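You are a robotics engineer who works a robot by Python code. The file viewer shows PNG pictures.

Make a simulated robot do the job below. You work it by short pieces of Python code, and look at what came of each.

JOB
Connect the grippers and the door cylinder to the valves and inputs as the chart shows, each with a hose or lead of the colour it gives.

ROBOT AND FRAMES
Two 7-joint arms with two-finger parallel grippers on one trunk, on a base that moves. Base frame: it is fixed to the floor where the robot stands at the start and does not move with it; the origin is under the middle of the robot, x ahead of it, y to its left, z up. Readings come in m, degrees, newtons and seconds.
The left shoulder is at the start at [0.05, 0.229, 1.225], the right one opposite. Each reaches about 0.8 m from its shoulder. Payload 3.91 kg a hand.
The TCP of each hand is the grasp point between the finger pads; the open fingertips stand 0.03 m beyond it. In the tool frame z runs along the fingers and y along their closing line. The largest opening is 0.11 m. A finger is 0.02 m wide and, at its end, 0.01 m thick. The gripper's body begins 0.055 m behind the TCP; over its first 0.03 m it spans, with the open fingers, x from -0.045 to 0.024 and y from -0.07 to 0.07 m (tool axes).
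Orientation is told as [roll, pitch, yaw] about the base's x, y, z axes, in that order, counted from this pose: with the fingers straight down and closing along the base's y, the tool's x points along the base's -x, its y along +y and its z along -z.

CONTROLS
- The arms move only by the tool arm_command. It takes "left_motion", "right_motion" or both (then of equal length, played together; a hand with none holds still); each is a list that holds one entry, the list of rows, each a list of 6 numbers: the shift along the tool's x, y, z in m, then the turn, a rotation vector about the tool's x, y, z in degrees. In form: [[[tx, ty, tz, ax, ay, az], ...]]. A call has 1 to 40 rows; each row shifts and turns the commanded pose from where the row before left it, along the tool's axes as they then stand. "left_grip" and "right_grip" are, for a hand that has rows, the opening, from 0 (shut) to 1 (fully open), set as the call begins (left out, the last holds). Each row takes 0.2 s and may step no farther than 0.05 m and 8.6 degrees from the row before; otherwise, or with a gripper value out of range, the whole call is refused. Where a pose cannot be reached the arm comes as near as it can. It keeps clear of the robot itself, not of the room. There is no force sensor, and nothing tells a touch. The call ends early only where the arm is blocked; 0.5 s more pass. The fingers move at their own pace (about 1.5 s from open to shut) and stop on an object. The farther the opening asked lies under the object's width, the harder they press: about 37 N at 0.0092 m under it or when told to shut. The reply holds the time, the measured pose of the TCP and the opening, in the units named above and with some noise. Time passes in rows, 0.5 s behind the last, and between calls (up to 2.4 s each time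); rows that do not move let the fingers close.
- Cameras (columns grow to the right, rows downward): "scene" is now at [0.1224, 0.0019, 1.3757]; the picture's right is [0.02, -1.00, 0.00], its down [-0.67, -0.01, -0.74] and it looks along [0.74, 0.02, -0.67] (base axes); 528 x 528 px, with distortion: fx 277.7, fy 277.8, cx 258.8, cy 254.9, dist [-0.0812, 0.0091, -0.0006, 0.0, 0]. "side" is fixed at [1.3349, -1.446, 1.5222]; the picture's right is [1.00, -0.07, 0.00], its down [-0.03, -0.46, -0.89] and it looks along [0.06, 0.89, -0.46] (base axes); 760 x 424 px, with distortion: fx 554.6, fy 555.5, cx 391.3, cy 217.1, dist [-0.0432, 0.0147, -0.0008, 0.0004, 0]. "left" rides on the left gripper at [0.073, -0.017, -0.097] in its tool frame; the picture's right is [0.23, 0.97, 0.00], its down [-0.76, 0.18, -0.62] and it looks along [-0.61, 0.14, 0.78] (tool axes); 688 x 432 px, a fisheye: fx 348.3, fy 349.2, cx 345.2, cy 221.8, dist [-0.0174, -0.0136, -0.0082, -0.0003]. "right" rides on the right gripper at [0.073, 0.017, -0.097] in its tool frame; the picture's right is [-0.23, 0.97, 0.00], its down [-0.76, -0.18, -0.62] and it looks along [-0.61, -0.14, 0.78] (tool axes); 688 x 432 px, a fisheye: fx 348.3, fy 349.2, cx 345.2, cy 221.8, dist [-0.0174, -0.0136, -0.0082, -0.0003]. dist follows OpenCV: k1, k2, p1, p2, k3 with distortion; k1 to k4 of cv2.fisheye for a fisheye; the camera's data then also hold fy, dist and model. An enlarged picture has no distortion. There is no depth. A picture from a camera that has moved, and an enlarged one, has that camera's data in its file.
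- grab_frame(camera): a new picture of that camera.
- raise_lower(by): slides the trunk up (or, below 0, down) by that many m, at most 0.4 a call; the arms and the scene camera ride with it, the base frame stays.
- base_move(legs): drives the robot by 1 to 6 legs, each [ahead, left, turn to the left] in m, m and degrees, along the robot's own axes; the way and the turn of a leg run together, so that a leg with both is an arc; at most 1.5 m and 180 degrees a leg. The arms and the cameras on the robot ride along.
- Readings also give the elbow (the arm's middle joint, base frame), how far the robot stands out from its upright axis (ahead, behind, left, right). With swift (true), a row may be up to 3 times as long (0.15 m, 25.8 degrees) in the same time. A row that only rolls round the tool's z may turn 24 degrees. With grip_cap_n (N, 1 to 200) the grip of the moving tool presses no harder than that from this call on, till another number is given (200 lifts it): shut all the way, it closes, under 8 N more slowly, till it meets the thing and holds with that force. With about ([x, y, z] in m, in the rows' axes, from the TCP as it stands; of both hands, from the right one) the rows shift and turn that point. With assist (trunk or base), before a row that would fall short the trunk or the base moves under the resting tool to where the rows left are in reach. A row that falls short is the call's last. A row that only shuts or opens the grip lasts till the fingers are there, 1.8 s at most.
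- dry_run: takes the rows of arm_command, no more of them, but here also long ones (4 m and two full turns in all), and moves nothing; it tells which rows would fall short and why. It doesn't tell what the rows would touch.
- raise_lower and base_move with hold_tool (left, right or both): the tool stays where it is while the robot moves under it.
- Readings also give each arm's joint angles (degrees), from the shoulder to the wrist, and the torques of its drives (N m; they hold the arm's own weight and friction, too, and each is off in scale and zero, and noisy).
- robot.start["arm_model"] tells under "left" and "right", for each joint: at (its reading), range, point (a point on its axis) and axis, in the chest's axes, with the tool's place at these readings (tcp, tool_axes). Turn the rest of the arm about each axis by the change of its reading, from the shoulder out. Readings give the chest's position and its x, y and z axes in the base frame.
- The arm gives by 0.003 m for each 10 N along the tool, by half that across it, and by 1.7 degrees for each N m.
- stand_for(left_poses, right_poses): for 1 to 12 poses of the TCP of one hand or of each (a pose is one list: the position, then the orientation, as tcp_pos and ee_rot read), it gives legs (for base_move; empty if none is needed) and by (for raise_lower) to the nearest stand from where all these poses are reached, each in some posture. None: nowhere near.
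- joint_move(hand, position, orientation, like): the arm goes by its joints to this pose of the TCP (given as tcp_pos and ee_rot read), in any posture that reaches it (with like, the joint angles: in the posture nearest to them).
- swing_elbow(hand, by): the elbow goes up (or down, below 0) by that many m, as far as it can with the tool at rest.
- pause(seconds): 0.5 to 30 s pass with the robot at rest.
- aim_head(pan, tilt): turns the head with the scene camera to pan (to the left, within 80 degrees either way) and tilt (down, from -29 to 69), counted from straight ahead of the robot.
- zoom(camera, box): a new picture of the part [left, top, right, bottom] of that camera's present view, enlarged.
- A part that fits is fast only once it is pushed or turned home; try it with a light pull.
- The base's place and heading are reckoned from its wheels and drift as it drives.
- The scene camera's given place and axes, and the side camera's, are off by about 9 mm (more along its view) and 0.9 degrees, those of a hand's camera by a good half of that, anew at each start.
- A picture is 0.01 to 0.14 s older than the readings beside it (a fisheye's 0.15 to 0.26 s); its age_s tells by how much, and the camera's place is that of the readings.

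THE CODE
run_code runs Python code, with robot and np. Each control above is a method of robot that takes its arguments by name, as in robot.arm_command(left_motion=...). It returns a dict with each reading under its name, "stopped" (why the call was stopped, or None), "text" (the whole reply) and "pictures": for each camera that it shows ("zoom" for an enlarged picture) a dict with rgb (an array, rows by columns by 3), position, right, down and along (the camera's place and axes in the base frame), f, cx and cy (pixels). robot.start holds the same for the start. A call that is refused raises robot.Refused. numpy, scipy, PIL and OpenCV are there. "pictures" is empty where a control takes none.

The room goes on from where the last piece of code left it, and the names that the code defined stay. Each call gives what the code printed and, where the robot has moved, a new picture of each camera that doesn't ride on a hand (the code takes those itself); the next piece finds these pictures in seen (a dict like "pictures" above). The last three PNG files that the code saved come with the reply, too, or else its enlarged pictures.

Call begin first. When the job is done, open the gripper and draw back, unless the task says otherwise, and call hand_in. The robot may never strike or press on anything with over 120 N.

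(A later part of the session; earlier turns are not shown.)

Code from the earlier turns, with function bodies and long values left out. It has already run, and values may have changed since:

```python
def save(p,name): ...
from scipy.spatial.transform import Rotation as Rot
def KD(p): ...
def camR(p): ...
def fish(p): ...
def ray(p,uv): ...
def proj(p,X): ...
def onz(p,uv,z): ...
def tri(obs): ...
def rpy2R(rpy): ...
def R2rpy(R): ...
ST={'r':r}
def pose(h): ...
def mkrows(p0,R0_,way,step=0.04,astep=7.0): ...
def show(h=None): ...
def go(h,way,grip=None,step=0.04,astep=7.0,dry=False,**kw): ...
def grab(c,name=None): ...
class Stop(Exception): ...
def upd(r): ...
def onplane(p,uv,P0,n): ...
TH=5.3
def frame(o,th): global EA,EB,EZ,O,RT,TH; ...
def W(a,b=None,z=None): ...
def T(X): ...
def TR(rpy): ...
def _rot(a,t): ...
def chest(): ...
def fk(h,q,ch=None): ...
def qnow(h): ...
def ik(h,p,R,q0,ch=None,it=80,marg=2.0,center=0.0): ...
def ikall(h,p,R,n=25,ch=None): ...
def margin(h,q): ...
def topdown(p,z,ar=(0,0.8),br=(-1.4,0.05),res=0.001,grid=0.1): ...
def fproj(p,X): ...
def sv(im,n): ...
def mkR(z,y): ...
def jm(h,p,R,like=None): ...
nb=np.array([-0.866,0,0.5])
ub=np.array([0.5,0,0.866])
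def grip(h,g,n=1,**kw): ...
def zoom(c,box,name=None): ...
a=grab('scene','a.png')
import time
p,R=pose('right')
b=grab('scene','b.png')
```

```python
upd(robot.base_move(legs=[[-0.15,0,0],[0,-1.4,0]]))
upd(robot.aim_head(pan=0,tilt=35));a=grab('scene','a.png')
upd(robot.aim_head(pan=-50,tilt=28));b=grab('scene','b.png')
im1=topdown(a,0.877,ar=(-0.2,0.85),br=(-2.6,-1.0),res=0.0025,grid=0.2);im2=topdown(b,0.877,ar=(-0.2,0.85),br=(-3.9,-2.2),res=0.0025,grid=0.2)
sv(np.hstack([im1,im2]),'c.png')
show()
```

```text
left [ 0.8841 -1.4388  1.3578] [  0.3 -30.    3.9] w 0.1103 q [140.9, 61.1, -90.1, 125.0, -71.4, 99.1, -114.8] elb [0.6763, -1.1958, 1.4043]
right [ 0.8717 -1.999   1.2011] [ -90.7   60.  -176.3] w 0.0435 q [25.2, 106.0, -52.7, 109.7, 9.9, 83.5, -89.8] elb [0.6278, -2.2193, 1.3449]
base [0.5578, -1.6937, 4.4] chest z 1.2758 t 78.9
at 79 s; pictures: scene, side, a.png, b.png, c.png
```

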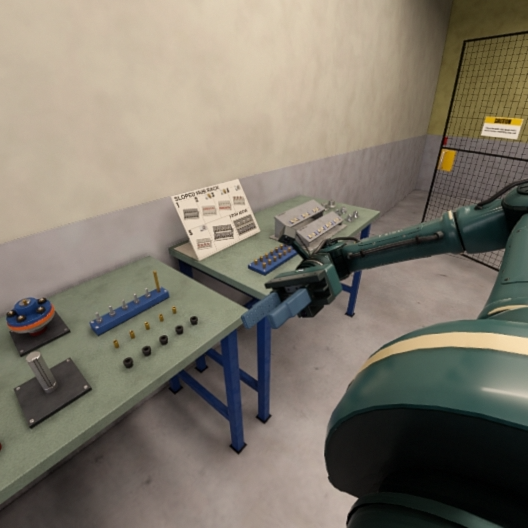

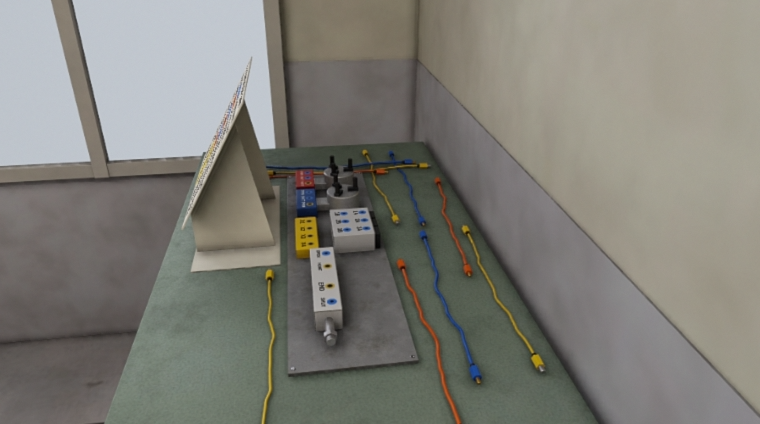

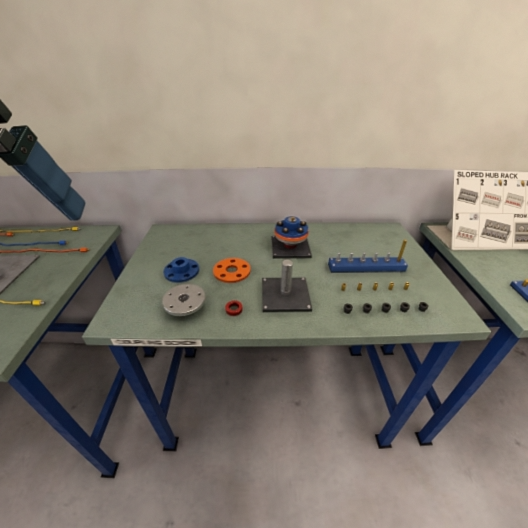

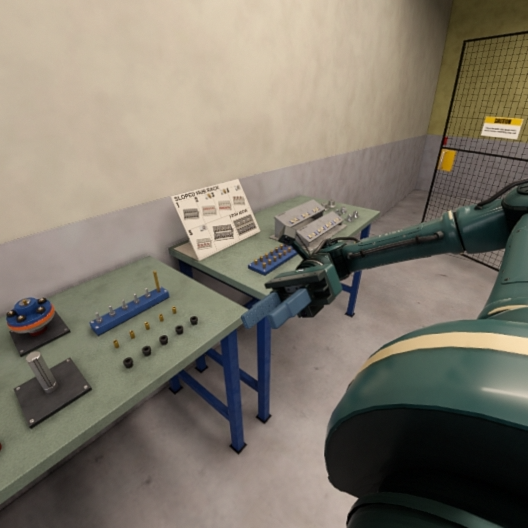

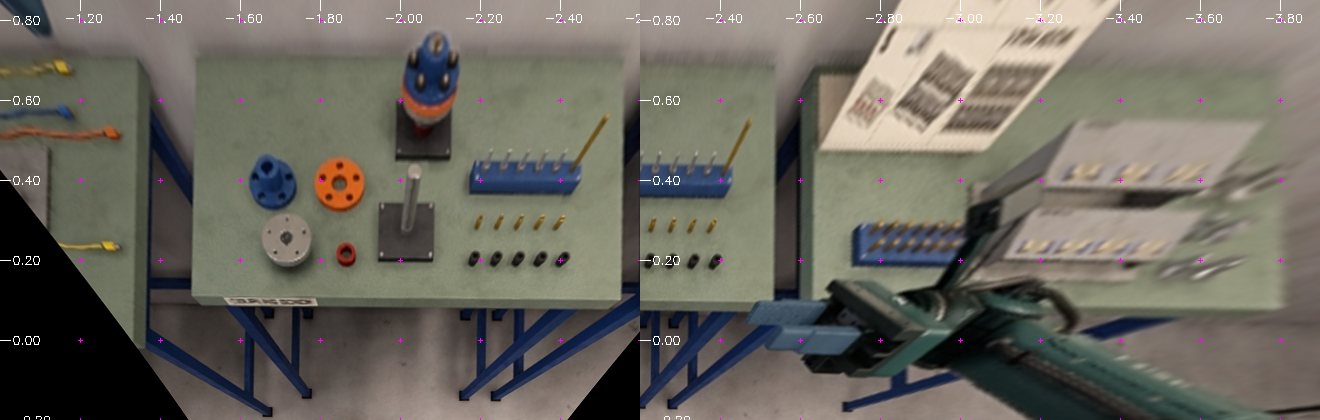

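```python
SN=a
def chT(a_,b_,z=1.277,yaw=0): return (W(a_,b_,z),RT@Rot.from_euler('z',yaw,degrees=True).as_matrix())
def Rz(d): return Rot.from_euler('z',d,degrees=True).as_matrix()
def track(h,q,poses,ch):
    qs=[];mx=0
    for p,R in poses:
        q,e=ik(h,p,R,q,ch,it=25,center=0.15);qs.append(q);mx=max(mx,e)
    return np.array(qs),mx
import itertools
res=[]
for h,sg in (('right',-1),):
  for s,beta,db in itertools.product((1,-1),(-25,0,25),(0.0,0.12)):
    z=-ub*np.cos(np.radians(beta))+np.array([0,1,0])*np.sin(np.radians(beta))
    Rg=mkR(z,s*nb);ch=chT(-0.24,-0.505+db)
    qs=ikall(h,W(0.225,-0.505,1.225),RT@Rg,12,ch)
    if not qs: print(s,beta,db,'none');continue
    for flip in (1,-1):
        c=[q for q in qs if q[5]*flip>0]
        if not c: continue
        q0=max(c,key=lambda q:margin(h,q))
        for d in (1,-1):
            poses=[(W(0.225,-0.505,1.225+0.01*i),RT@Rg) for i in range(7)]+[(W(0.225,-0.505,1.285),RT@Rz(d*10*i)@Rg) for i in range(19)]
            Q,e=track(h,q0,poses,ch)
            if e<0.003: print(s,beta,db,'d',d,'e',round(e,4),'marg',round(min(margin(h,q) for q in Q)),Q[0].round(),Q[-1].round())
```

```text
1 -25 0.0 none
1 0 0.0 d -1 e 0.002 marg 2 [ 106.    0.  -99.   50.  132. -113.  -36.] [ 103.   14.  -72.   98.   75. -105.  170.]
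1 0 0.12 d 1 e 0.0002 marg 2 [ 116.   18. -115.   66.  -40.  108.  134.] [124.  37. -96. 111. -89.  85. -17.]
1 0 0.12 d -1 e 0.0002 marg 2 [ 109.   20. -102.   66.  131. -113.  -40.] [120.  37. -91. 111.  89. -89. 163.]
1 25 0.0 d -1 e 0.0002 marg 2 [  92.   15.  -74.   67.  124. -100.  -23.] [ 140.   -5. -118.   85.  110.  -89.  170.]
1 25 0.12 d -1 e 0.0002 marg 2 [  91.   32.  -74.   74.  126. -106.  -30.] [ 132.   20. -109.  103.   94.  -98.  170.]
-1 -25 0.0 none
-1 0 0.0 d -1 e 0.0004 marg 2 [ 111.   -1. -109.   50.  -39.  110.  -39.] [ 137.   12. -112.   98.  -75.   71.  170.]
-1 0 0.12 d -1 e 0.0002 marg 2 [ 116.   18. -115.   66.  -41.  108.  -46.] [123.  37. -95. 111. -89.  86. 163.]
-1 25 0.0 d -1 e 0.0002 marg 2 [ 113.   14. -111.   67.  -26.   87.  -39.] [ 140.   -5. -118.   85.  -70.   89.  170.]
-1 25 0.12 d -1 e 0.0002 marg 2 [ 111.   32. -107.   74.  -33.   94.  -42.] [ 134.   20. -112.  103.  -85.   95.  170.]
at 79 s; pictures: none, as the robot has not moved
```

```python
ch0=(np.array([0,0,1.277]),np.eye(3))
for q in ([0,10,0,100,0,0,0],[-10,10,0,125,0,0,0],[0,10,0,125,-90,30,0],[0,10,0,125,0,30,0],[0,10,0,125,90,30,0]):
  for h in ('left','right'):
    p,R,pts,_=fk(h,np.array(q,float),ch0);print(h,q,p,R2rpy(R).round(),'elb',pts[3],'wr',pts[5])
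```

```text
left [0, 10, 0, 100, 0, 0, 0] [0.5561 0.2714 1.0359] [ 135.  -76. -135.] elb [0.0701 0.2828 0.9717] wr [0.369  0.2772 1.0036]
right [0, 10, 0, 100, 0, 0, 0] [ 0.556  -0.2716  1.0362] [-135.  -76.  135.] elb [ 0.07   -0.2829  0.9718] wr [ 0.3689 -0.2773  1.0037]
left [-10, 10, 0, 125, 0, 0, 0] [0.4686 0.2368 1.1576] [ 158.  -63. -161.] elb [0.0168 0.2828 0.9728] wr [0.2967 0.2558 1.0791]
right [-10, 10, 0, 125, 0, 0, 0] [ 0.4685 -0.237   1.1579] [-158.  -63.  161.] elb [ 0.0167 -0.2829  0.9729] wr [ 0.2966 -0.2559  1.0792]
left [0, 10, 0, 125, -90, 30, 0] [0.4622 0.146  1.2014] [ 116.   26. -117.] elb [0.0701 0.2828 0.9717] wr [0.3273 0.2558 1.125 ]
right [0, 10, 0, 125, -90, 30, 0] [ 0.462  -0.1459  1.2015] [-117.   26.  117.] elb [ 0.07   -0.2829  0.9718] wr [ 0.3272 -0.2558  1.125 ]
left [0, 10, 0, 125, 0, 30, 0] [0.4077 0.2258 1.2945] [ 169.  -25. -175.] elb [0.0701 0.2828 0.9717] wr [0.3273 0.2558 1.125 ]
right [0, 10, 0, 125, 0, 30, 0] [ 0.4075 -0.226   1.2946] [-169.  -25.  175.] elb [ 0.07   -0.2829  0.9718] wr [ 0.3272 -0.2559  1.1251]
left [0, 10, 0, 125, 90, 30, 0] [0.4621 0.3328 1.2345] [-126.    8.  114.] elb [0.0701 0.2828 0.9717] wr [0.3272 0.2558 1.125 ]
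right [0, 10, 0, 125, 90, 30, 0] [ 0.462  -0.3331  1.2345] [ 126.    8. -114.] elb [ 0.07   -0.2829  0.9718] wr [ 0.3272 -0.2559  1.125 ]
at 79 s; pictures: none, as the robot has not moved
```

```python
def jq(h,q):
    p,R,_,_=fk(h,np.array(q,float));return jm(h,p,R,q)
QT=[-10,16,0,130,0,45,0]
upd(robot.aim_head(pan=0,tilt=45))
jq('left',QT);show('left')
qr=[125,35,-100,105,-65,95,60]
p,R,_,_=fk('right',np.array(qr,float));c,C=chest();print(C.T@(p-c),R2rpy(C.T@R))
```

```text
Traceback (most recent call last):
  File "code26", line 6, in <module>
    jq('left',QT);show('left')
    ~~^^^^^^^^^^^
  File "code26", line 3, in jq
    p,R,_,_=fk(h,np.array(q,float));return jm(h,p,R,q)
                                           ~~^^^^^^^^^
  File "code12", line 5, in jm
    return upd(robot.joint_move(**a))
               ~~~~~~~~~~~~~~~~^^^^^
Refused: it found no way there; nothing moved
at 80 s; pictures: scene, side
```

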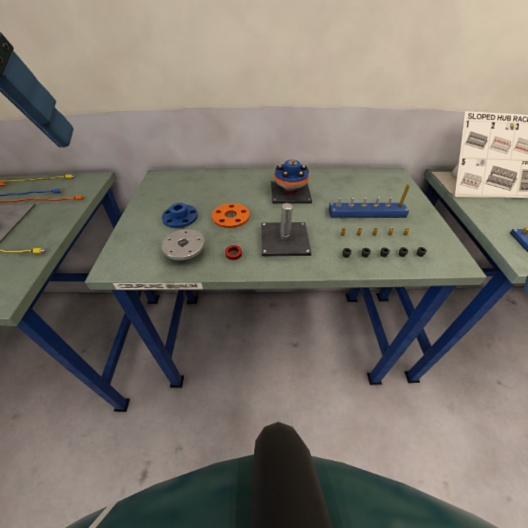

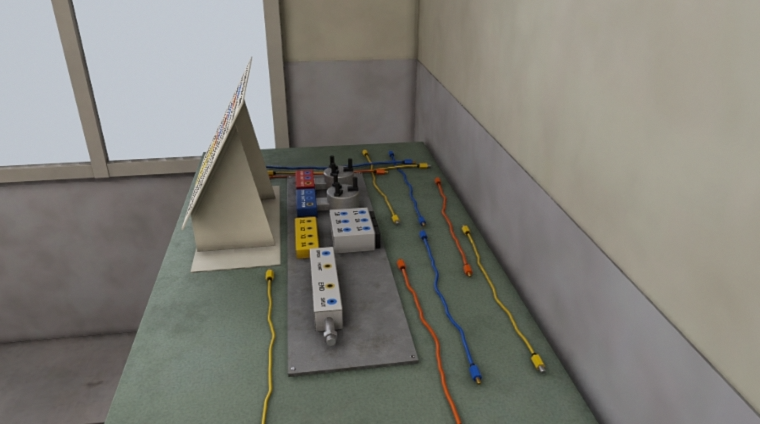

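```python
def rb(x,y,z):
    c,C=chest();return np.array([c[0],c[1],0])+C@[x,y,0]+[0,0,z]
def rbR(rpy): return chest()[1]@rpy2R(rpy)
go('left',[(rb(0.45,0.26,1.25),rbR([0,-90,0]))]);show('left')
upd(robot.swing_elbow(hand='left',by=-0.4));show('left')
```

```text
left [ 0.931  -1.4237  1.3088] [  0.1 -58.    4.4] w 0.1103 q [130.6, 73.0, -95.2, 143.9, -110.8, 81.7, -107.1] elb [0.6515, -1.1673, 1.346]
base [0.5579, -1.6936, 4.4] chest z 1.2758 t 81.7
left [ 0.9315 -1.4228  1.3098] [  0.5 -58.    3.8] w 0.1103 q [63.8, 49.8, -19.8, 143.7, -124.3, 115.1, -124.9] elb [0.763, -1.217, 1.2021]
base [0.5578, -1.6937, 4.4] chest z 1.2759 t 84.0
at 84 s; pictures: scene, side
```

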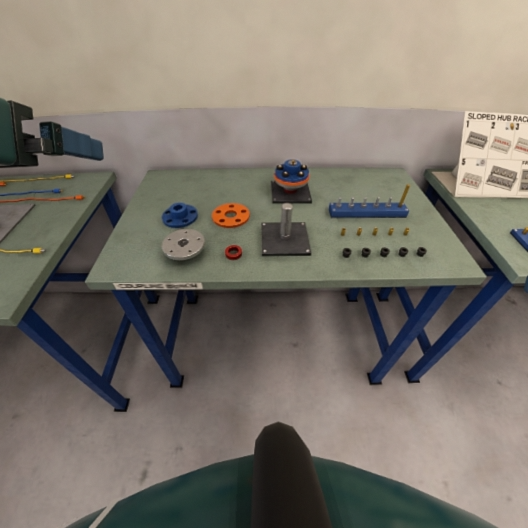

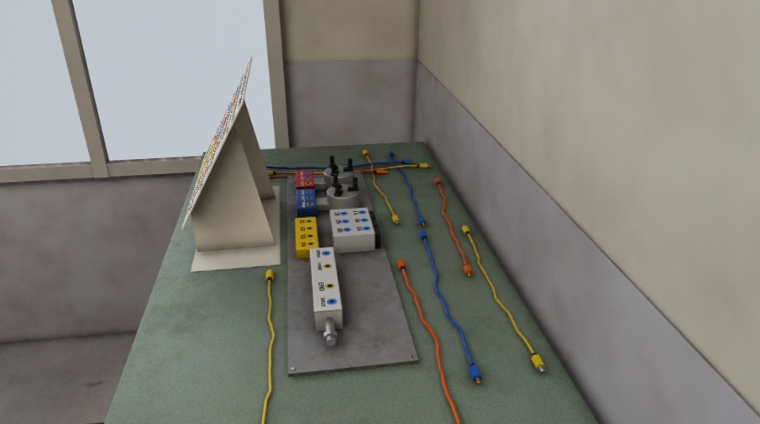

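```python
def perr(h,p1,R1):
    p,R=pose(h);return np.linalg.norm(p-p1),np.degrees(np.linalg.norm(Rot.from_matrix(R.T@R1).as_rotvec()))
def go(h,way,grip=None,step=0.04,astep=7.0,dry=False,tol=0.006,**kw):
    p,R=pose(h); rows=mkrows(p,R,way,step,astep)
    if dry:
        return robot.dry_run(**{h+'_motion':[rows[:40]]})
    for i in range(0,len(rows),40):
        a={h+'_motion':[rows[i:i+40]]}
        if grip is not None: a[h+'_grip']=float(grip)
        r=upd(robot.arm_command(**a,**kw))
        if 'short' in r['text']: 
            print([l for l in r['text'].split('\n') if 'short' in l]);show(h);raise Stop('short')
    for w in way:
        if w[1] is not None: R=w[1]
    e=perr(h,np.array(way[-1][0]),R)
    if e[0]>tol or e[1]>3: print('ERR',e);show(h);raise Stop('off')
    return r
go('left',[(rb(0.52,0.28,1.22),rbR([0,-70,0])),(rb(0.52,0.28,1.22),rbR([0,-90,0]))]);show('left')
upd(robot.swing_elbow(hand='left',by=-0.4));show('left')
```

```text
['left hand out of reach, approached as far as the arm can: row 6 (row 6: joint 5 at its end (1 is at the shoulder); short by 0.0 m and 7.0 degrees)']
left [ 1.0549 -1.3789  1.2197] [ -0.3 -76.3   4.2] w 0.1103 q [28.0, 52.2, -18.8, 130.6, -163.5, 66.3, -133.7] elb [0.6795, -1.2144, 1.1128]
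base [0.5578, -1.6936, 4.4] chest z 1.276 t 85.6
Traceback (most recent call last):
  File "code28", line 19, in <module>
    go('left',[(rb(0.52,0.28,1.22),rbR([0,-70,0])),(rb(0.52,0.28,1.22),rbR([0,-90,0]))]);show('left')
    ~~^^^^^^^^^^^^^^^^^^^^^^^^^^^^^^^^^^^^^^^^^^^^^^^^^^^^^^^^^^^^^^^^^^^^^^^^^^^^^^^^^^
  File "code28", line 13, in go
    print([l for l in r['text'].split('\n') if 'short' in l]);show(h);raise Stop('short')
                                                                      ^^^^^^^^^^^^^^^^^^^
Stop: short
at 86 s; pictures: scene, side
```

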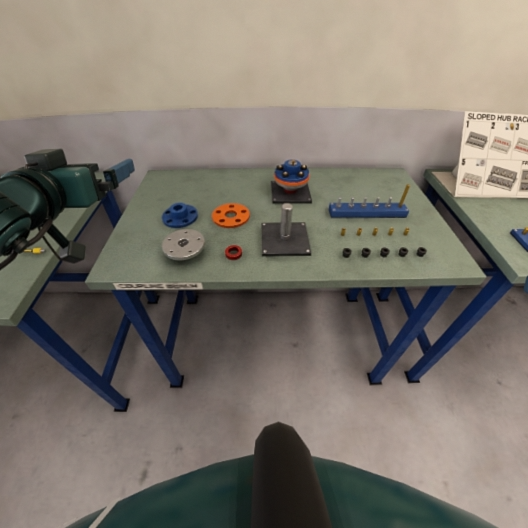

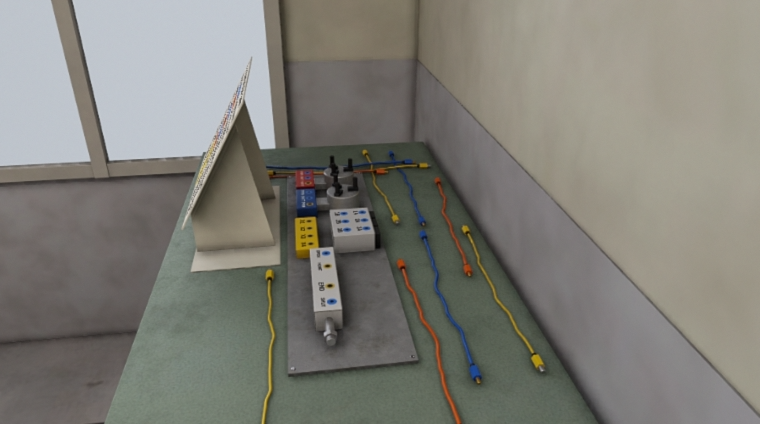

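```python
def qpath(h,q1,n=None,q0=None):
    q0=qnow(h) if q0 is None else np.array(q0,float);q1=np.array(q1,float)
    n=n or int(np.abs(q1-q0).max()/5+1)
    return [fk(h,q0+(q1-q0)*t)[:2] for t in np.linspace(0,1,n+1)[1:]]
w=qpath('left',QT);print(np.array([T(p) for p,R in w])[::4])
go('left',w,step=0.049,astep=8.5);show('left')
upd(robot.swing_elbow(hand='left',by=-0.2));show('left');print(ST['r']['stands out'])
```

```text
[[ 0.0594 -1.6684  1.2024]
 [ 0.0313 -1.7295  1.1564]
 [-0.0108 -1.7856  1.1381]
 [-0.0566 -1.8275  1.1467]
 [-0.0968 -1.8484  1.1761]
 [-0.1245 -1.845   1.2157]
 [-0.1369 -1.8182  1.2533]
 [-0.1354 -1.7728  1.2777]
 [-0.1246 -1.716   1.2811]]
left [ 0.8749 -1.458   1.2803] [ 163.5  -14.8 -174.4] w 0.1103 q [-9.3, 4.3, 6.0, 129.7, -17.1, 47.0, 16.9] elb [0.5583, -1.4401, 0.9689]
base [0.5578, -1.6937, 4.4] chest z 1.2758 t 99.5
left [ 0.8749 -1.458   1.28  ] [ 163.6  -14.8 -174.5] w 0.1103 q [-9.2, 4.2, 6.0, 129.6, -17.0, 47.3, 16.9] elb [0.5583, -1.4401, 0.9689]
base [0.5578, -1.6937, 4.4] chest z 1.2758 t 99.9
[0.404, 0.295, 0.317, 0.587]
at 100 s; pictures: scene, side
```

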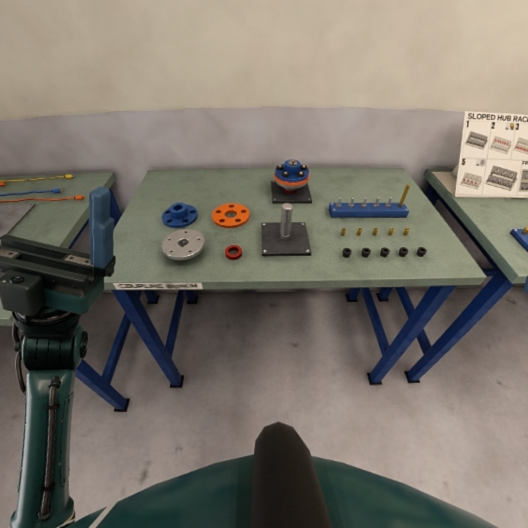

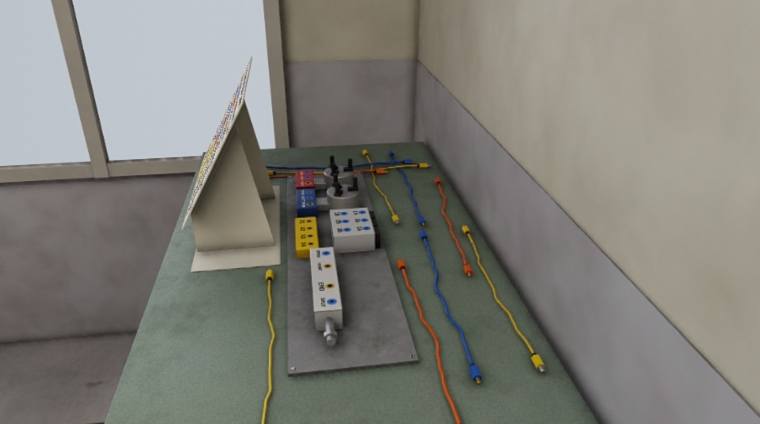

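```python
go('left',[(rb(0.25,0.34,1.28),pose('left')[1])]);show('left')
beta=15;zg=-ub*np.cos(np.radians(beta))+np.array([0,1,0])*np.sin(np.radians(beta));Rg=mkR(zg,nb)
ch=chT(-0.24,-0.40)
qg,e=ik('right',W(np.array([0.225,-0.505,1.225])-0.06*zg),RT@Rg,[116,25,-115,66,-40,100,134],ch,center=0.1);print(qg,e)
w=qpath('right',qg);c,C=chest();print(np.array([C.T@(p-c) for p,R in w])[::4])
```

```text
left [ 0.7774 -1.3375  1.2788] [ 163.6  -14.8 -174.5] w 0.1103 q [-24.7, 9.9, 34.7, 132.4, 0.0, 58.9, 31.2] elb [0.4706, -1.4096, 0.9943]
base [0.5578, -1.6937, 4.4] chest z 1.2758 t 101.8
[ 116.183    18.7098 -112.2902   54.1255  -32.2432  109.7272  132.1184] 0.00011820371554395841
[[ 0.2964 -0.327  -0.0789]
 [ 0.3109 -0.3272 -0.0917]
 [ 0.3288 -0.3188 -0.1038]
 [ 0.3494 -0.3028 -0.1131]
 [ 0.3712 -0.2808 -0.1183]
 [ 0.3931 -0.2549 -0.1184]
 [ 0.414  -0.2273 -0.1135]
 [ 0.4334 -0.2001 -0.1033]
 [ 0.4513 -0.175  -0.0878]
 [ 0.4677 -0.1532 -0.0664]
 [ 0.4822 -0.1352 -0.0381]
 [ 0.4939 -0.1205 -0.0019]]
at 102 s; pictures: scene, side
```

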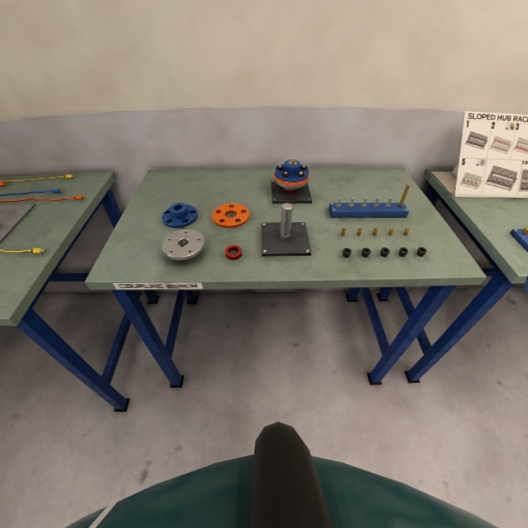

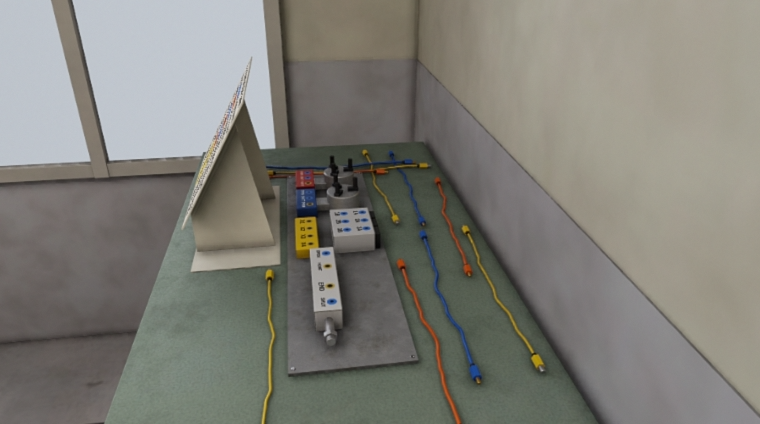

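```python
go('right',w,step=0.049,astep=8.5);show('right')
p,R=pose('right');C=chest()[1]
go('right',[(p+C@[-0.04,0,0.07],C@Rot.from_euler('y',-12,degrees=True).as_matrix()@C.T@R)]);show('right')
upd(robot.base_move(legs=[[0,1.4,0]]))
upd(robot.aim_head(pan=0,tilt=45));a=grab('scene');show()
sv(topdown(a,0.877,res=0.0015,ar=(-0.1,0.8),br=(-1.5,0.3)),'a.png')
```

```text
right [ 1.0563 -1.7797  1.2747] [ 30.9 -13.   86.3] w 0.0435 q [110.4, 20.4, -98.5, 54.1, -41.8, 113.6, 137.6] elb [0.9059, -1.9907, 1.3731]
base [0.5578, -1.6936, 4.4] chest z 1.2736 t 111.7
right [ 1.0188 -1.7832  1.3421] [ 18.5 -14.1  89.3] w 0.0435 q [122.2, 27.5, -98.4, 69.8, -41.2, 106.7, 143.2] elb [0.872, -2.0268, 1.4236]
base [0.5579, -1.6937, 4.4] chest z 1.2783 t 112.9
left [0.6897 0.0643 1.2784] [ 163.5  -14.7 -175.3] w 0.1103 q [-24.7, 9.8, 34.7, 132.3, 0.0, 59.0, 31.1] elb [0.3822, 0.0018, 0.9969]
right [ 0.9228 -0.3853  1.3418] [ 18.5 -14.2  88.3] w 0.0435 q [122.2, 27.5, -98.4, 69.7, -41.1, 106.8, 143.2] elb [0.7725, -0.6265, 1.4291]
base [0.4573, -0.2889, 3.0] chest z 1.2763 t 126.1
at 126 s; pictures: scene, side, a.png
```

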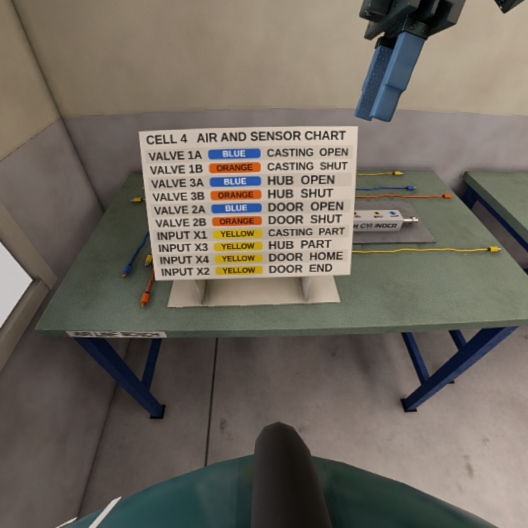

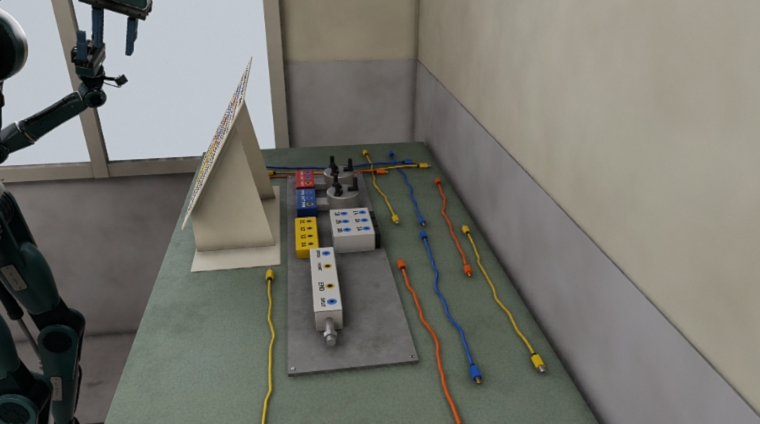

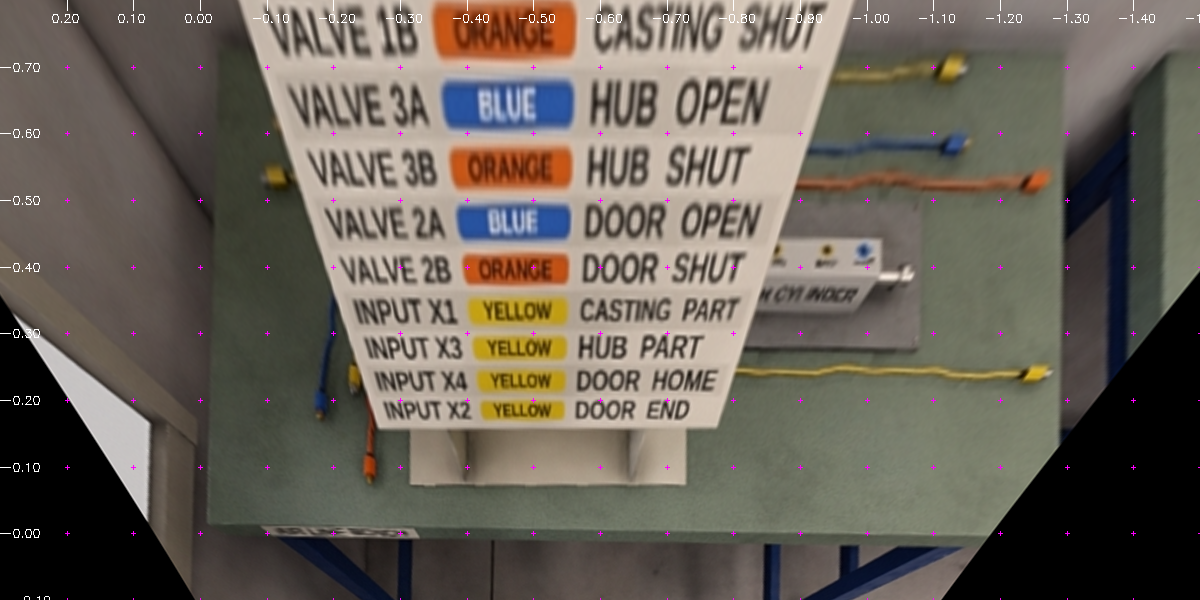

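```python
frame(W(0.004,-0.014,0),4.35)
def baseT():
    x,y,h=ST['r']['robot x, y, heading'];t=T([x,y,0]);return np.array([t[0],t[1],h-TH])
def drive(a_,b_,yaw=0,**kw):
    b0=baseT();d=Rz(-b0[2])@np.array([a_-b0[0],b_-b0[1],0]);dy=yaw-b0[2]
    legs=[[float(d[0]),float(d[1]),0.]]
    if abs(dy)>0.7:
        d=Rz(-yaw)@np.array([a_-b0[0],b_-b0[1],0]);legs=[[0,0,float(dy)],[float(d[0]),float(d[1]),0.]]
    r=upd(robot.base_move(legs=legs,**kw));print('base',baseT());return r
print(baseT())
drive(-0.40,-0.40);drive(-0.24,-0.40);show()
upd(robot.aim_head(pan=0,tilt=45));a=grab('scene')
Rr=grab('right','a.png')
print(T(pose('right')[0]))
```

```text
[-0.4276 -0.5064 -1.35  ]
base [-0.395  -0.4011  0.15  ]
base [-0.2414 -0.3979  0.35  ]
left [0.856  0.191  1.2778] [ 163.5  -14.7 -174. ] w 0.1103 q [-24.7, 9.9, 34.7, 132.3, 0.0, 59.0, 31.1] elb [0.5514, 0.1182, 0.9944]
right [ 1.0994 -0.2522  1.3429] [ 18.6 -14.2  89.6] w 0.0435 q [122.2, 27.5, -98.4, 69.7, -41.1, 106.8, 143.2] elb [0.9508, -0.4997, 1.4273]
base [0.6347, -0.1666, 4.7] chest z 1.2779 t 129.9
[ 0.2152 -0.5184  1.3432]
at 131 s; pictures: scene, side, a.png
```

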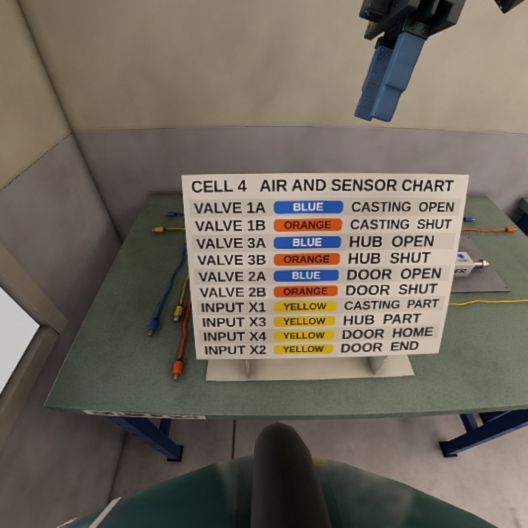

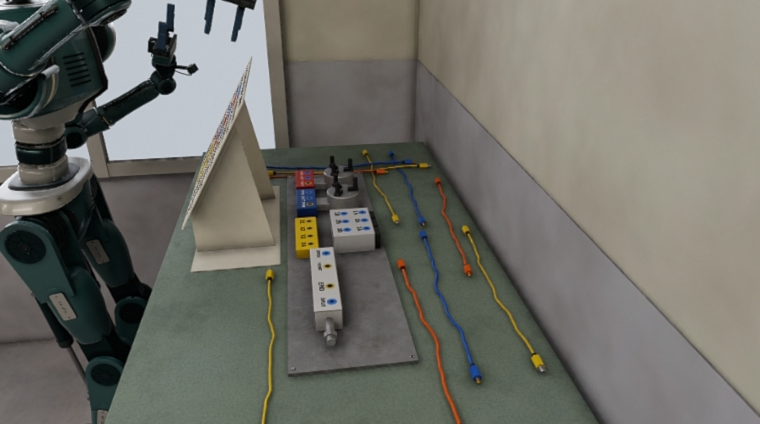

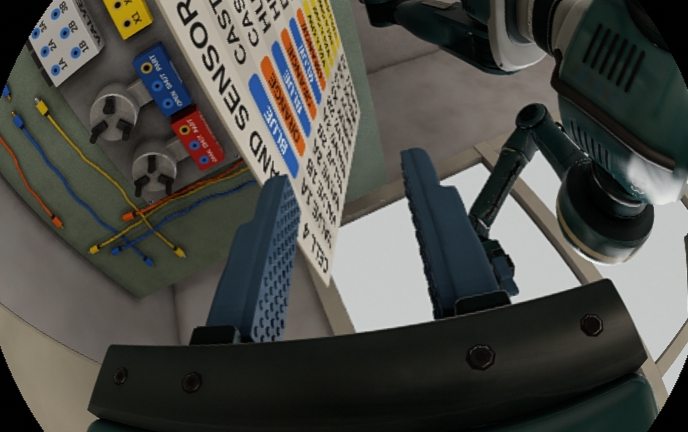

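```python
print('top edge',T(onz(Rr,[(155,5),(210,105),(260,185),(329,287)],1.238)))
print('scene',T(onz(a,[(182,174),(469,174)],1.238)),T(onz(a,[(206,380),(415,375),(44,405)],0.879)))
print(go('right',[(W(np.array([0.235,-0.505,1.225])-0.075*zg),RT@Rg)],dry=True)['text'])
```

```text
top edge [[ 0.256  -0.5968  1.238 ]
 [ 0.2552 -0.5288  1.238 ]
 [ 0.2534 -0.4579  1.238 ]
 [ 0.2488 -0.2914  1.238 ]]
scene [[ 0.2203 -0.2932  1.238 ]
 [ 0.2306 -0.7022  1.238 ]] [[ 0.0805 -0.2956  0.879 ]
 [ 0.0853 -0.7099  0.879 ]
 [ 0.0209  0.0086  0.879 ]]
every row is in reach
at 131 s; pictures: scene, side
```

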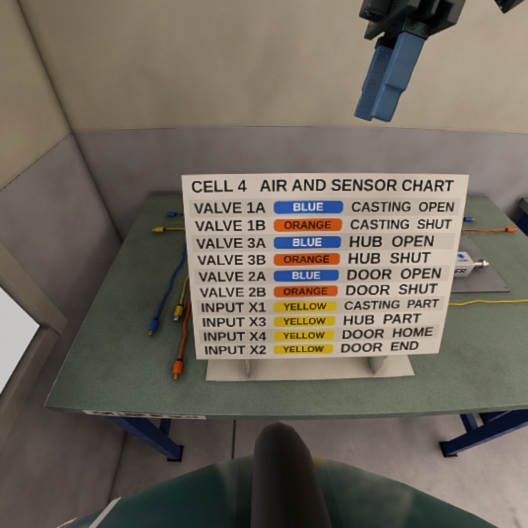

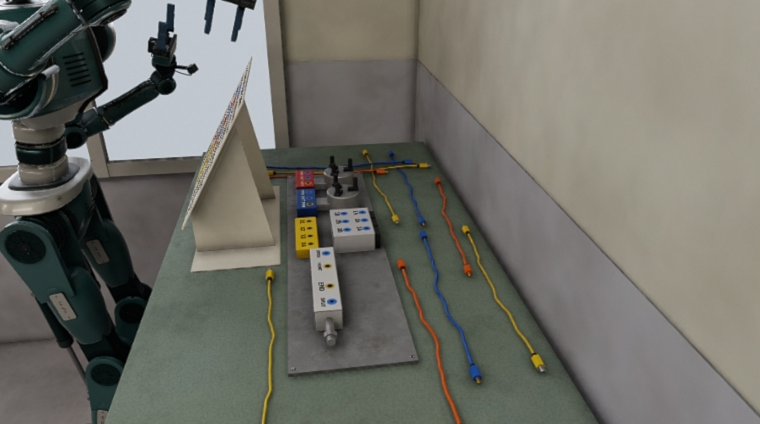

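```python
R1=Rr
Rgw=RT@Rz(1.3)@Rg
go('right',[(W(np.array([0.245,-0.50,1.222])-0.07*zg),Rgw)],grip=0.5);show('right')
R2=grab('right','a.png')
```

```text
right [ 1.1588 -0.247   1.2793] [ 31.1 -13.3  88.2] w 0.0553 q [113.4, 12.4, -113.0, 40.5, -33.2, 115.6, 125.9] elb [0.9905, -0.4183, 1.3912]
base [0.6352, -0.1666, 4.7] chest z 1.2798 t 132.1
at 132 s; pictures: scene, side, a.png
```

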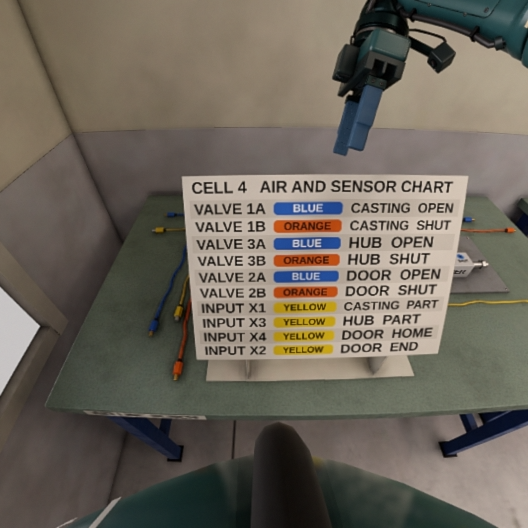

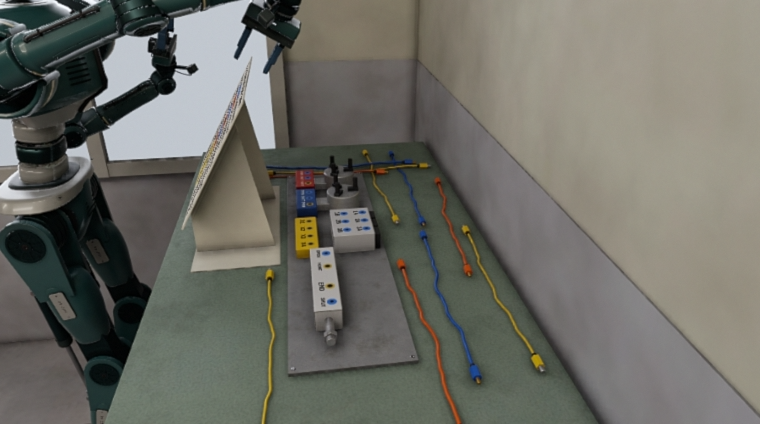

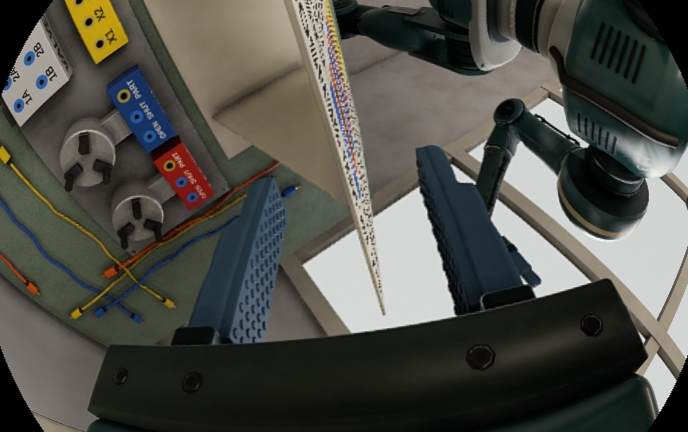

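```python
X,e=tri([(R1,(329,287)),(R2,(384,315))]);print(T(X),e)
p,R=pose('right')
for z in (X[2],1.238,1.225):
    P=onz(R2,[(288,2),(325,120),(355,220),(384,315)],z);print(z,T(P),(P-p)@R)
```

```text
[ 0.2511 -0.2652  1.2235] [0.00027547932069481106, 0.0002754793206948535]
1.223522616608499 [[ 0.2534 -0.5791  1.2235]
 [ 0.253  -0.5178  1.2235]
 [ 0.2528 -0.4371  1.2235]
 [ 0.2512 -0.2646  1.2235]] [[ 0.0744 -0.0077  0.0417]
 [ 0.0152 -0.009   0.0573]
 [-0.0629 -0.011   0.0777]
 [-0.2297 -0.0141  0.1218]]
1.238 [[ 0.259  -0.583   1.238 ]
 [ 0.2587 -0.5287  1.238 ]
 [ 0.2585 -0.457   1.238 ]
 [ 0.2571 -0.304   1.238 ]] [[ 0.0743 -0.0052  0.0259]
 [ 0.0217 -0.0063  0.0397]
 [-0.0476 -0.0081  0.0578]
 [-0.1955 -0.0109  0.097 ]]
1.225 [[ 0.254  -0.5795  1.225 ]
 [ 0.2536 -0.5189  1.225 ]
 [ 0.2534 -0.4391  1.225 ]
 [ 0.2518 -0.2686  1.225 ]] [[ 0.0744 -0.0075  0.0401]
 [ 0.0158 -0.0087  0.0555]
 [-0.0614 -0.0107  0.0757]
 [-0.2262 -0.0138  0.1193]]
at 132 s; pictures: none, as the robot has not moved
```

```python
go('right',[(p+R@[0,-0.008,0.02],Rgw),(p+R@[0,-0.008,0.066],Rgw)],step=0.015);grip('right',0.2);show('right')
R3=grab('right');zoom('right',[250,120,450,340],'b.png');zoom('side',[190,20,310,140],'a.png')
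```

```text
right [ 1.1346 -0.2334  1.2213] [ 30.9 -12.7  87.8] w 0.0224 q [113.4, 18.3, -116.4, 59.3, -32.0, 101.8, 130.4] elb [0.9866, -0.4485, 1.388]
base [0.6352, -0.1665, 4.7] chest z 1.2785 t 134.5
at 135 s; pictures: scene, side, b.png, a.png
```

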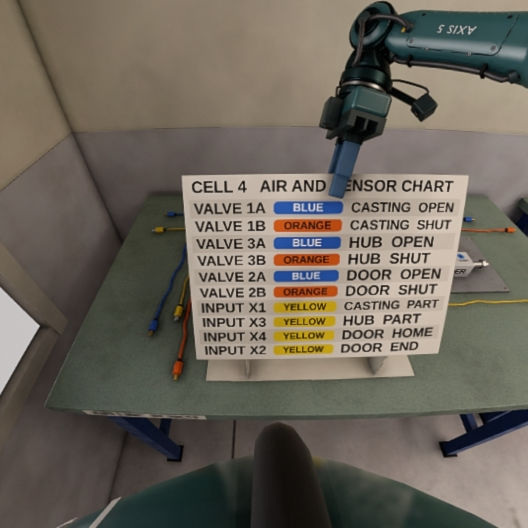

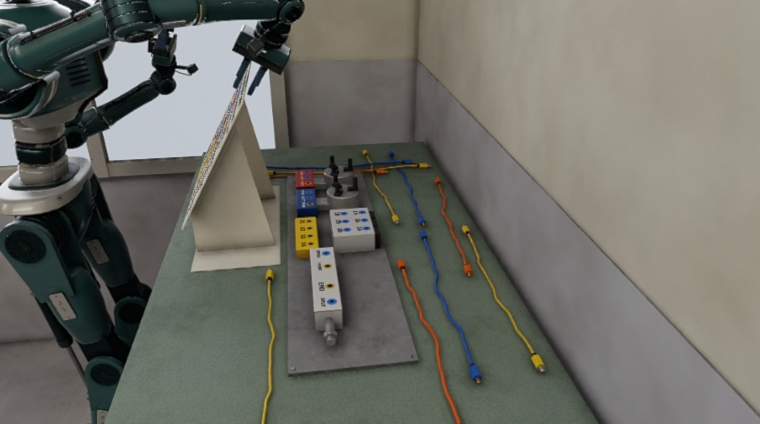

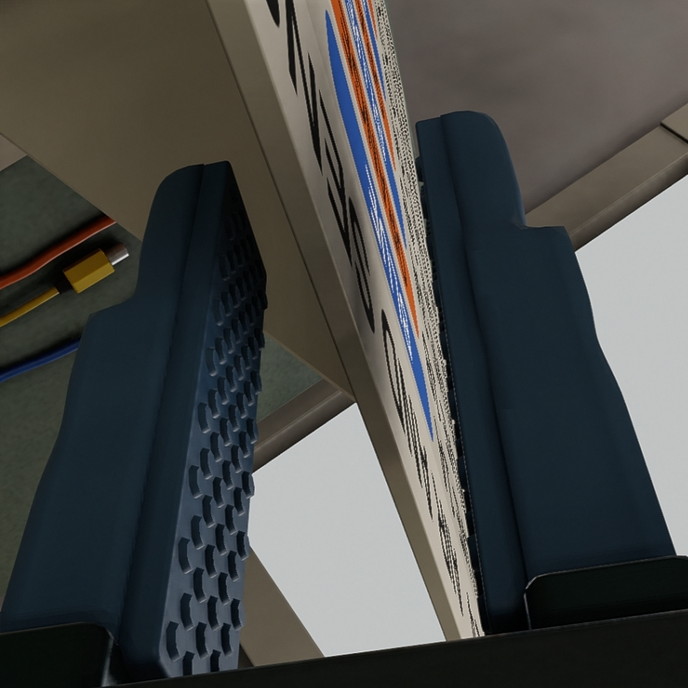

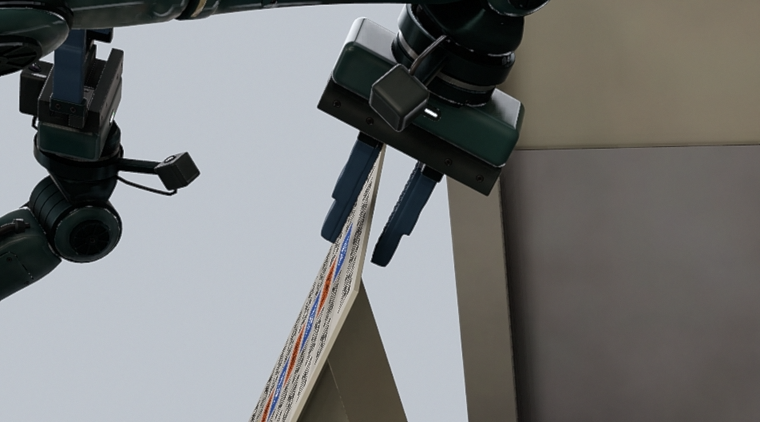

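```python
p,R=pose('right')
go('right',[(p+0.014*EB-0.008*(RT@ub),Rgw)],step=0.01)
grip('right',0);show('right')
CH_P,CH_R=pose('right');CH_T=(T(CH_P),RT.T@CH_R);t0=np.array(ST['r']['right_joint torques'])
SCH=grab('scene');DCH=grab('side');HCH=grab('right')
r=go('right',[(CH_P+[0,0,0.05],CH_R)],step=0.01);show('right');print(np.array(r['right_joint torques'])-t0)
```

```text
right [ 1.1287 -0.2196  1.2134] [ 30.7 -13.   88.2] w 0.0028 q [112.9, 17.3, -116.0, 60.4, -31.9, 100.0, 131.3] elb [0.9878, -0.4456, 1.3885]
base [0.6352, -0.1665, 4.7] chest z 1.2785 t 136.1
right [ 1.13   -0.2198  1.264 ] [ 30.8 -13.1  88.1] w 0.0027 q [116.1, 15.6, -114.1, 55.4, -30.1, 106.2, 132.4] elb [0.9792, -0.4352, 1.4044]
base [0.6352, -0.1665, 4.7] chest z 1.2785 t 137.7
[ 2.41  0.38  1.75 -1.08  0.54  0.31 -0.08]
at 138 s; pictures: scene, side
```

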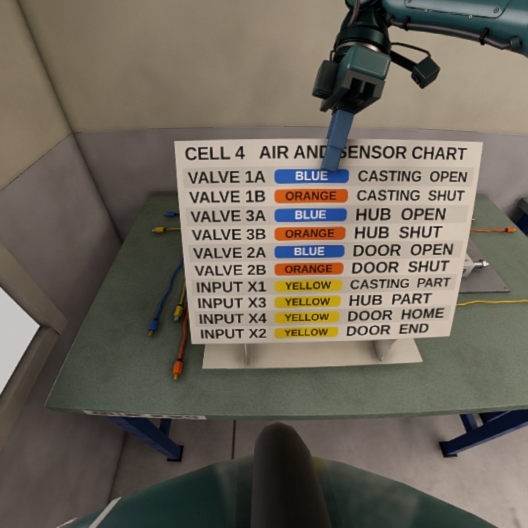

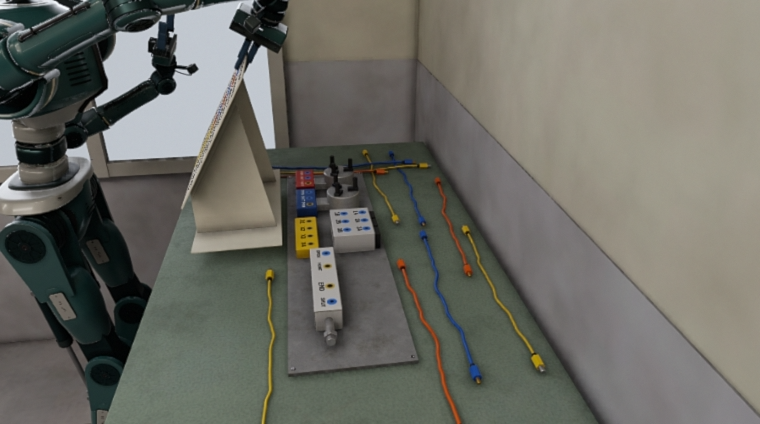

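```python
drive(-0.60,-0.75);
p,R=pose('right')
w=[(p+chest()[1]@[0.05*np.sin(np.radians(min(i*10,90))),0,0.07*i/18],Rz(10*i)@R) for i in range(1,19)]
print(go('right',w,astep=5.1,dry=True)['text'])
Q,e=track('right',qnow('right'),w,None);print(e);print(Q[::3].round())
```

```text
base [-0.6195 -0.7668 -0.15  ]
right hand would fall short: row 4, 5, 6, 7, 8, 9, 10, 11, 12, 16 (row 4: joint 3, 6 at its end (1 is at the shoulder); short by 0.003 m and 2.0 degrees; another posture of the arm reaches the last pose; with assist the robot looks for a place from which the rows are in reach)
0.035190113899582424
[[ 116.    9. -119.   46.  -29.  113.  119.]
 [ 124.   -4. -145.   41.  -20.  113.   80.]
 [ 125.   -9. -145.   39.  -33.  113.   49.]
 [ 125.  -14. -145.   36.  -45.  113.   19.]
 [ 126.   -2. -117.   55.  -74.  109.    6.]
 [ 129.    9. -111.   73.  -82.   98.  -13.]]
at 142 s; pictures: scene, side
```

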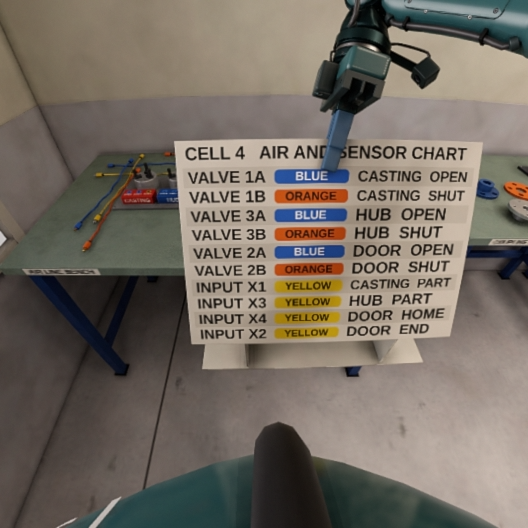

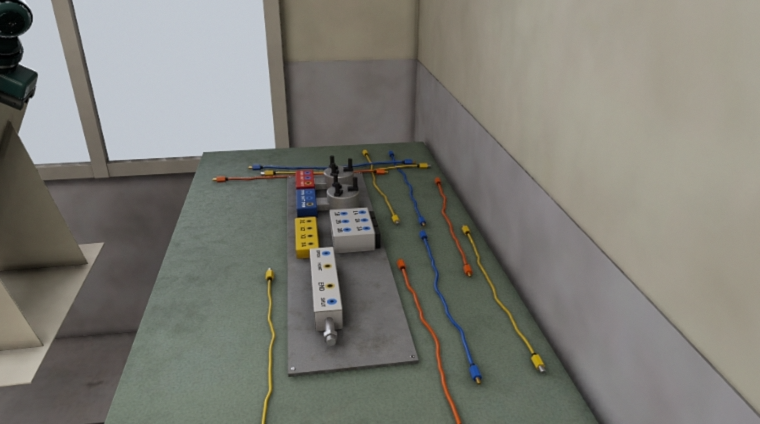

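```python
p,R=pose('right');C=chest()[1]
def turnpath(p,R): 
    out=[]
    for i in range(1,19):
        t=i/18;s=max(0,(t-0.55)/0.45)
        out.append((p+C@[-0.02*np.sin(np.pi*t)+0.04*s,-0.03*np.sin(np.pi*t),0.07*s],Rz(10*i)@R))
    return out
w=turnpath(p,R)
t=go('right',w,astep=5.1,dry=True)['text'];print(t)
if 'short' not in t:
    go('right',w,astep=3.4);show('right')
```

```text
every row is in reach
right [ 0.8228 -0.6129  1.3331] [ 30.9 -12.9 -92.3] w 0.0027 q [136.8, 14.6, -115.3, 84.2, -77.6, 84.5, -26.8] elb [0.57, -0.8323, 1.4936]
base [0.2856, -0.5633, 4.2] chest z 1.2786 t 153.5
at 153 s; pictures: scene, side
```

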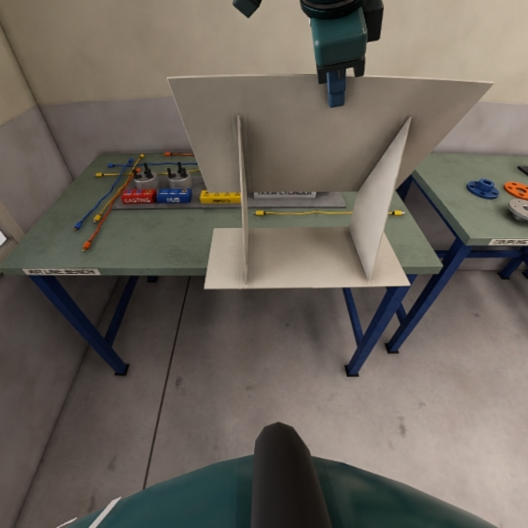

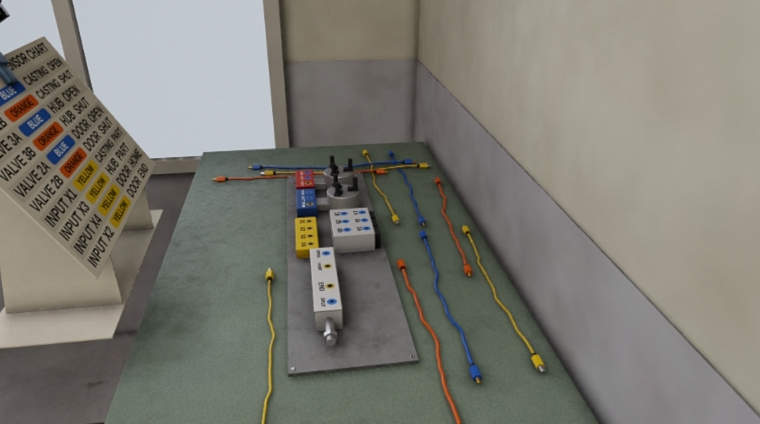

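```python
drive(-0.55,-1.68)
p,R=pose('right');C=chest()[1]
go('right',[(rb(0.58,0.0,1.335),R)],step=0.02);show('right')
upd(robot.aim_head(pan=0,tilt=45));a=grab('scene')
sv(topdown(a,0.877,res=0.0015,ar=(-0.1,0.8),br=(-2.5,-1.0)),'a.png');print(T(pose('right')[0]))
```

```text
base [-0.5472 -1.6608  1.35  ]
right [ 1.008  -1.3954  1.3337] [ 30.9 -12.8 -91. ] w 0.0027 q [127.9, -5.5, -113.5, 54.0, -77.2, 87.3, -34.6] elb [0.7395, -1.6021, 1.4599]
base [0.4256, -1.4493, 5.7] chest z 1.2784 t 164.1
[ 0.0374 -1.6515  1.3337]
at 165 s; pictures: scene, side, a.png
```

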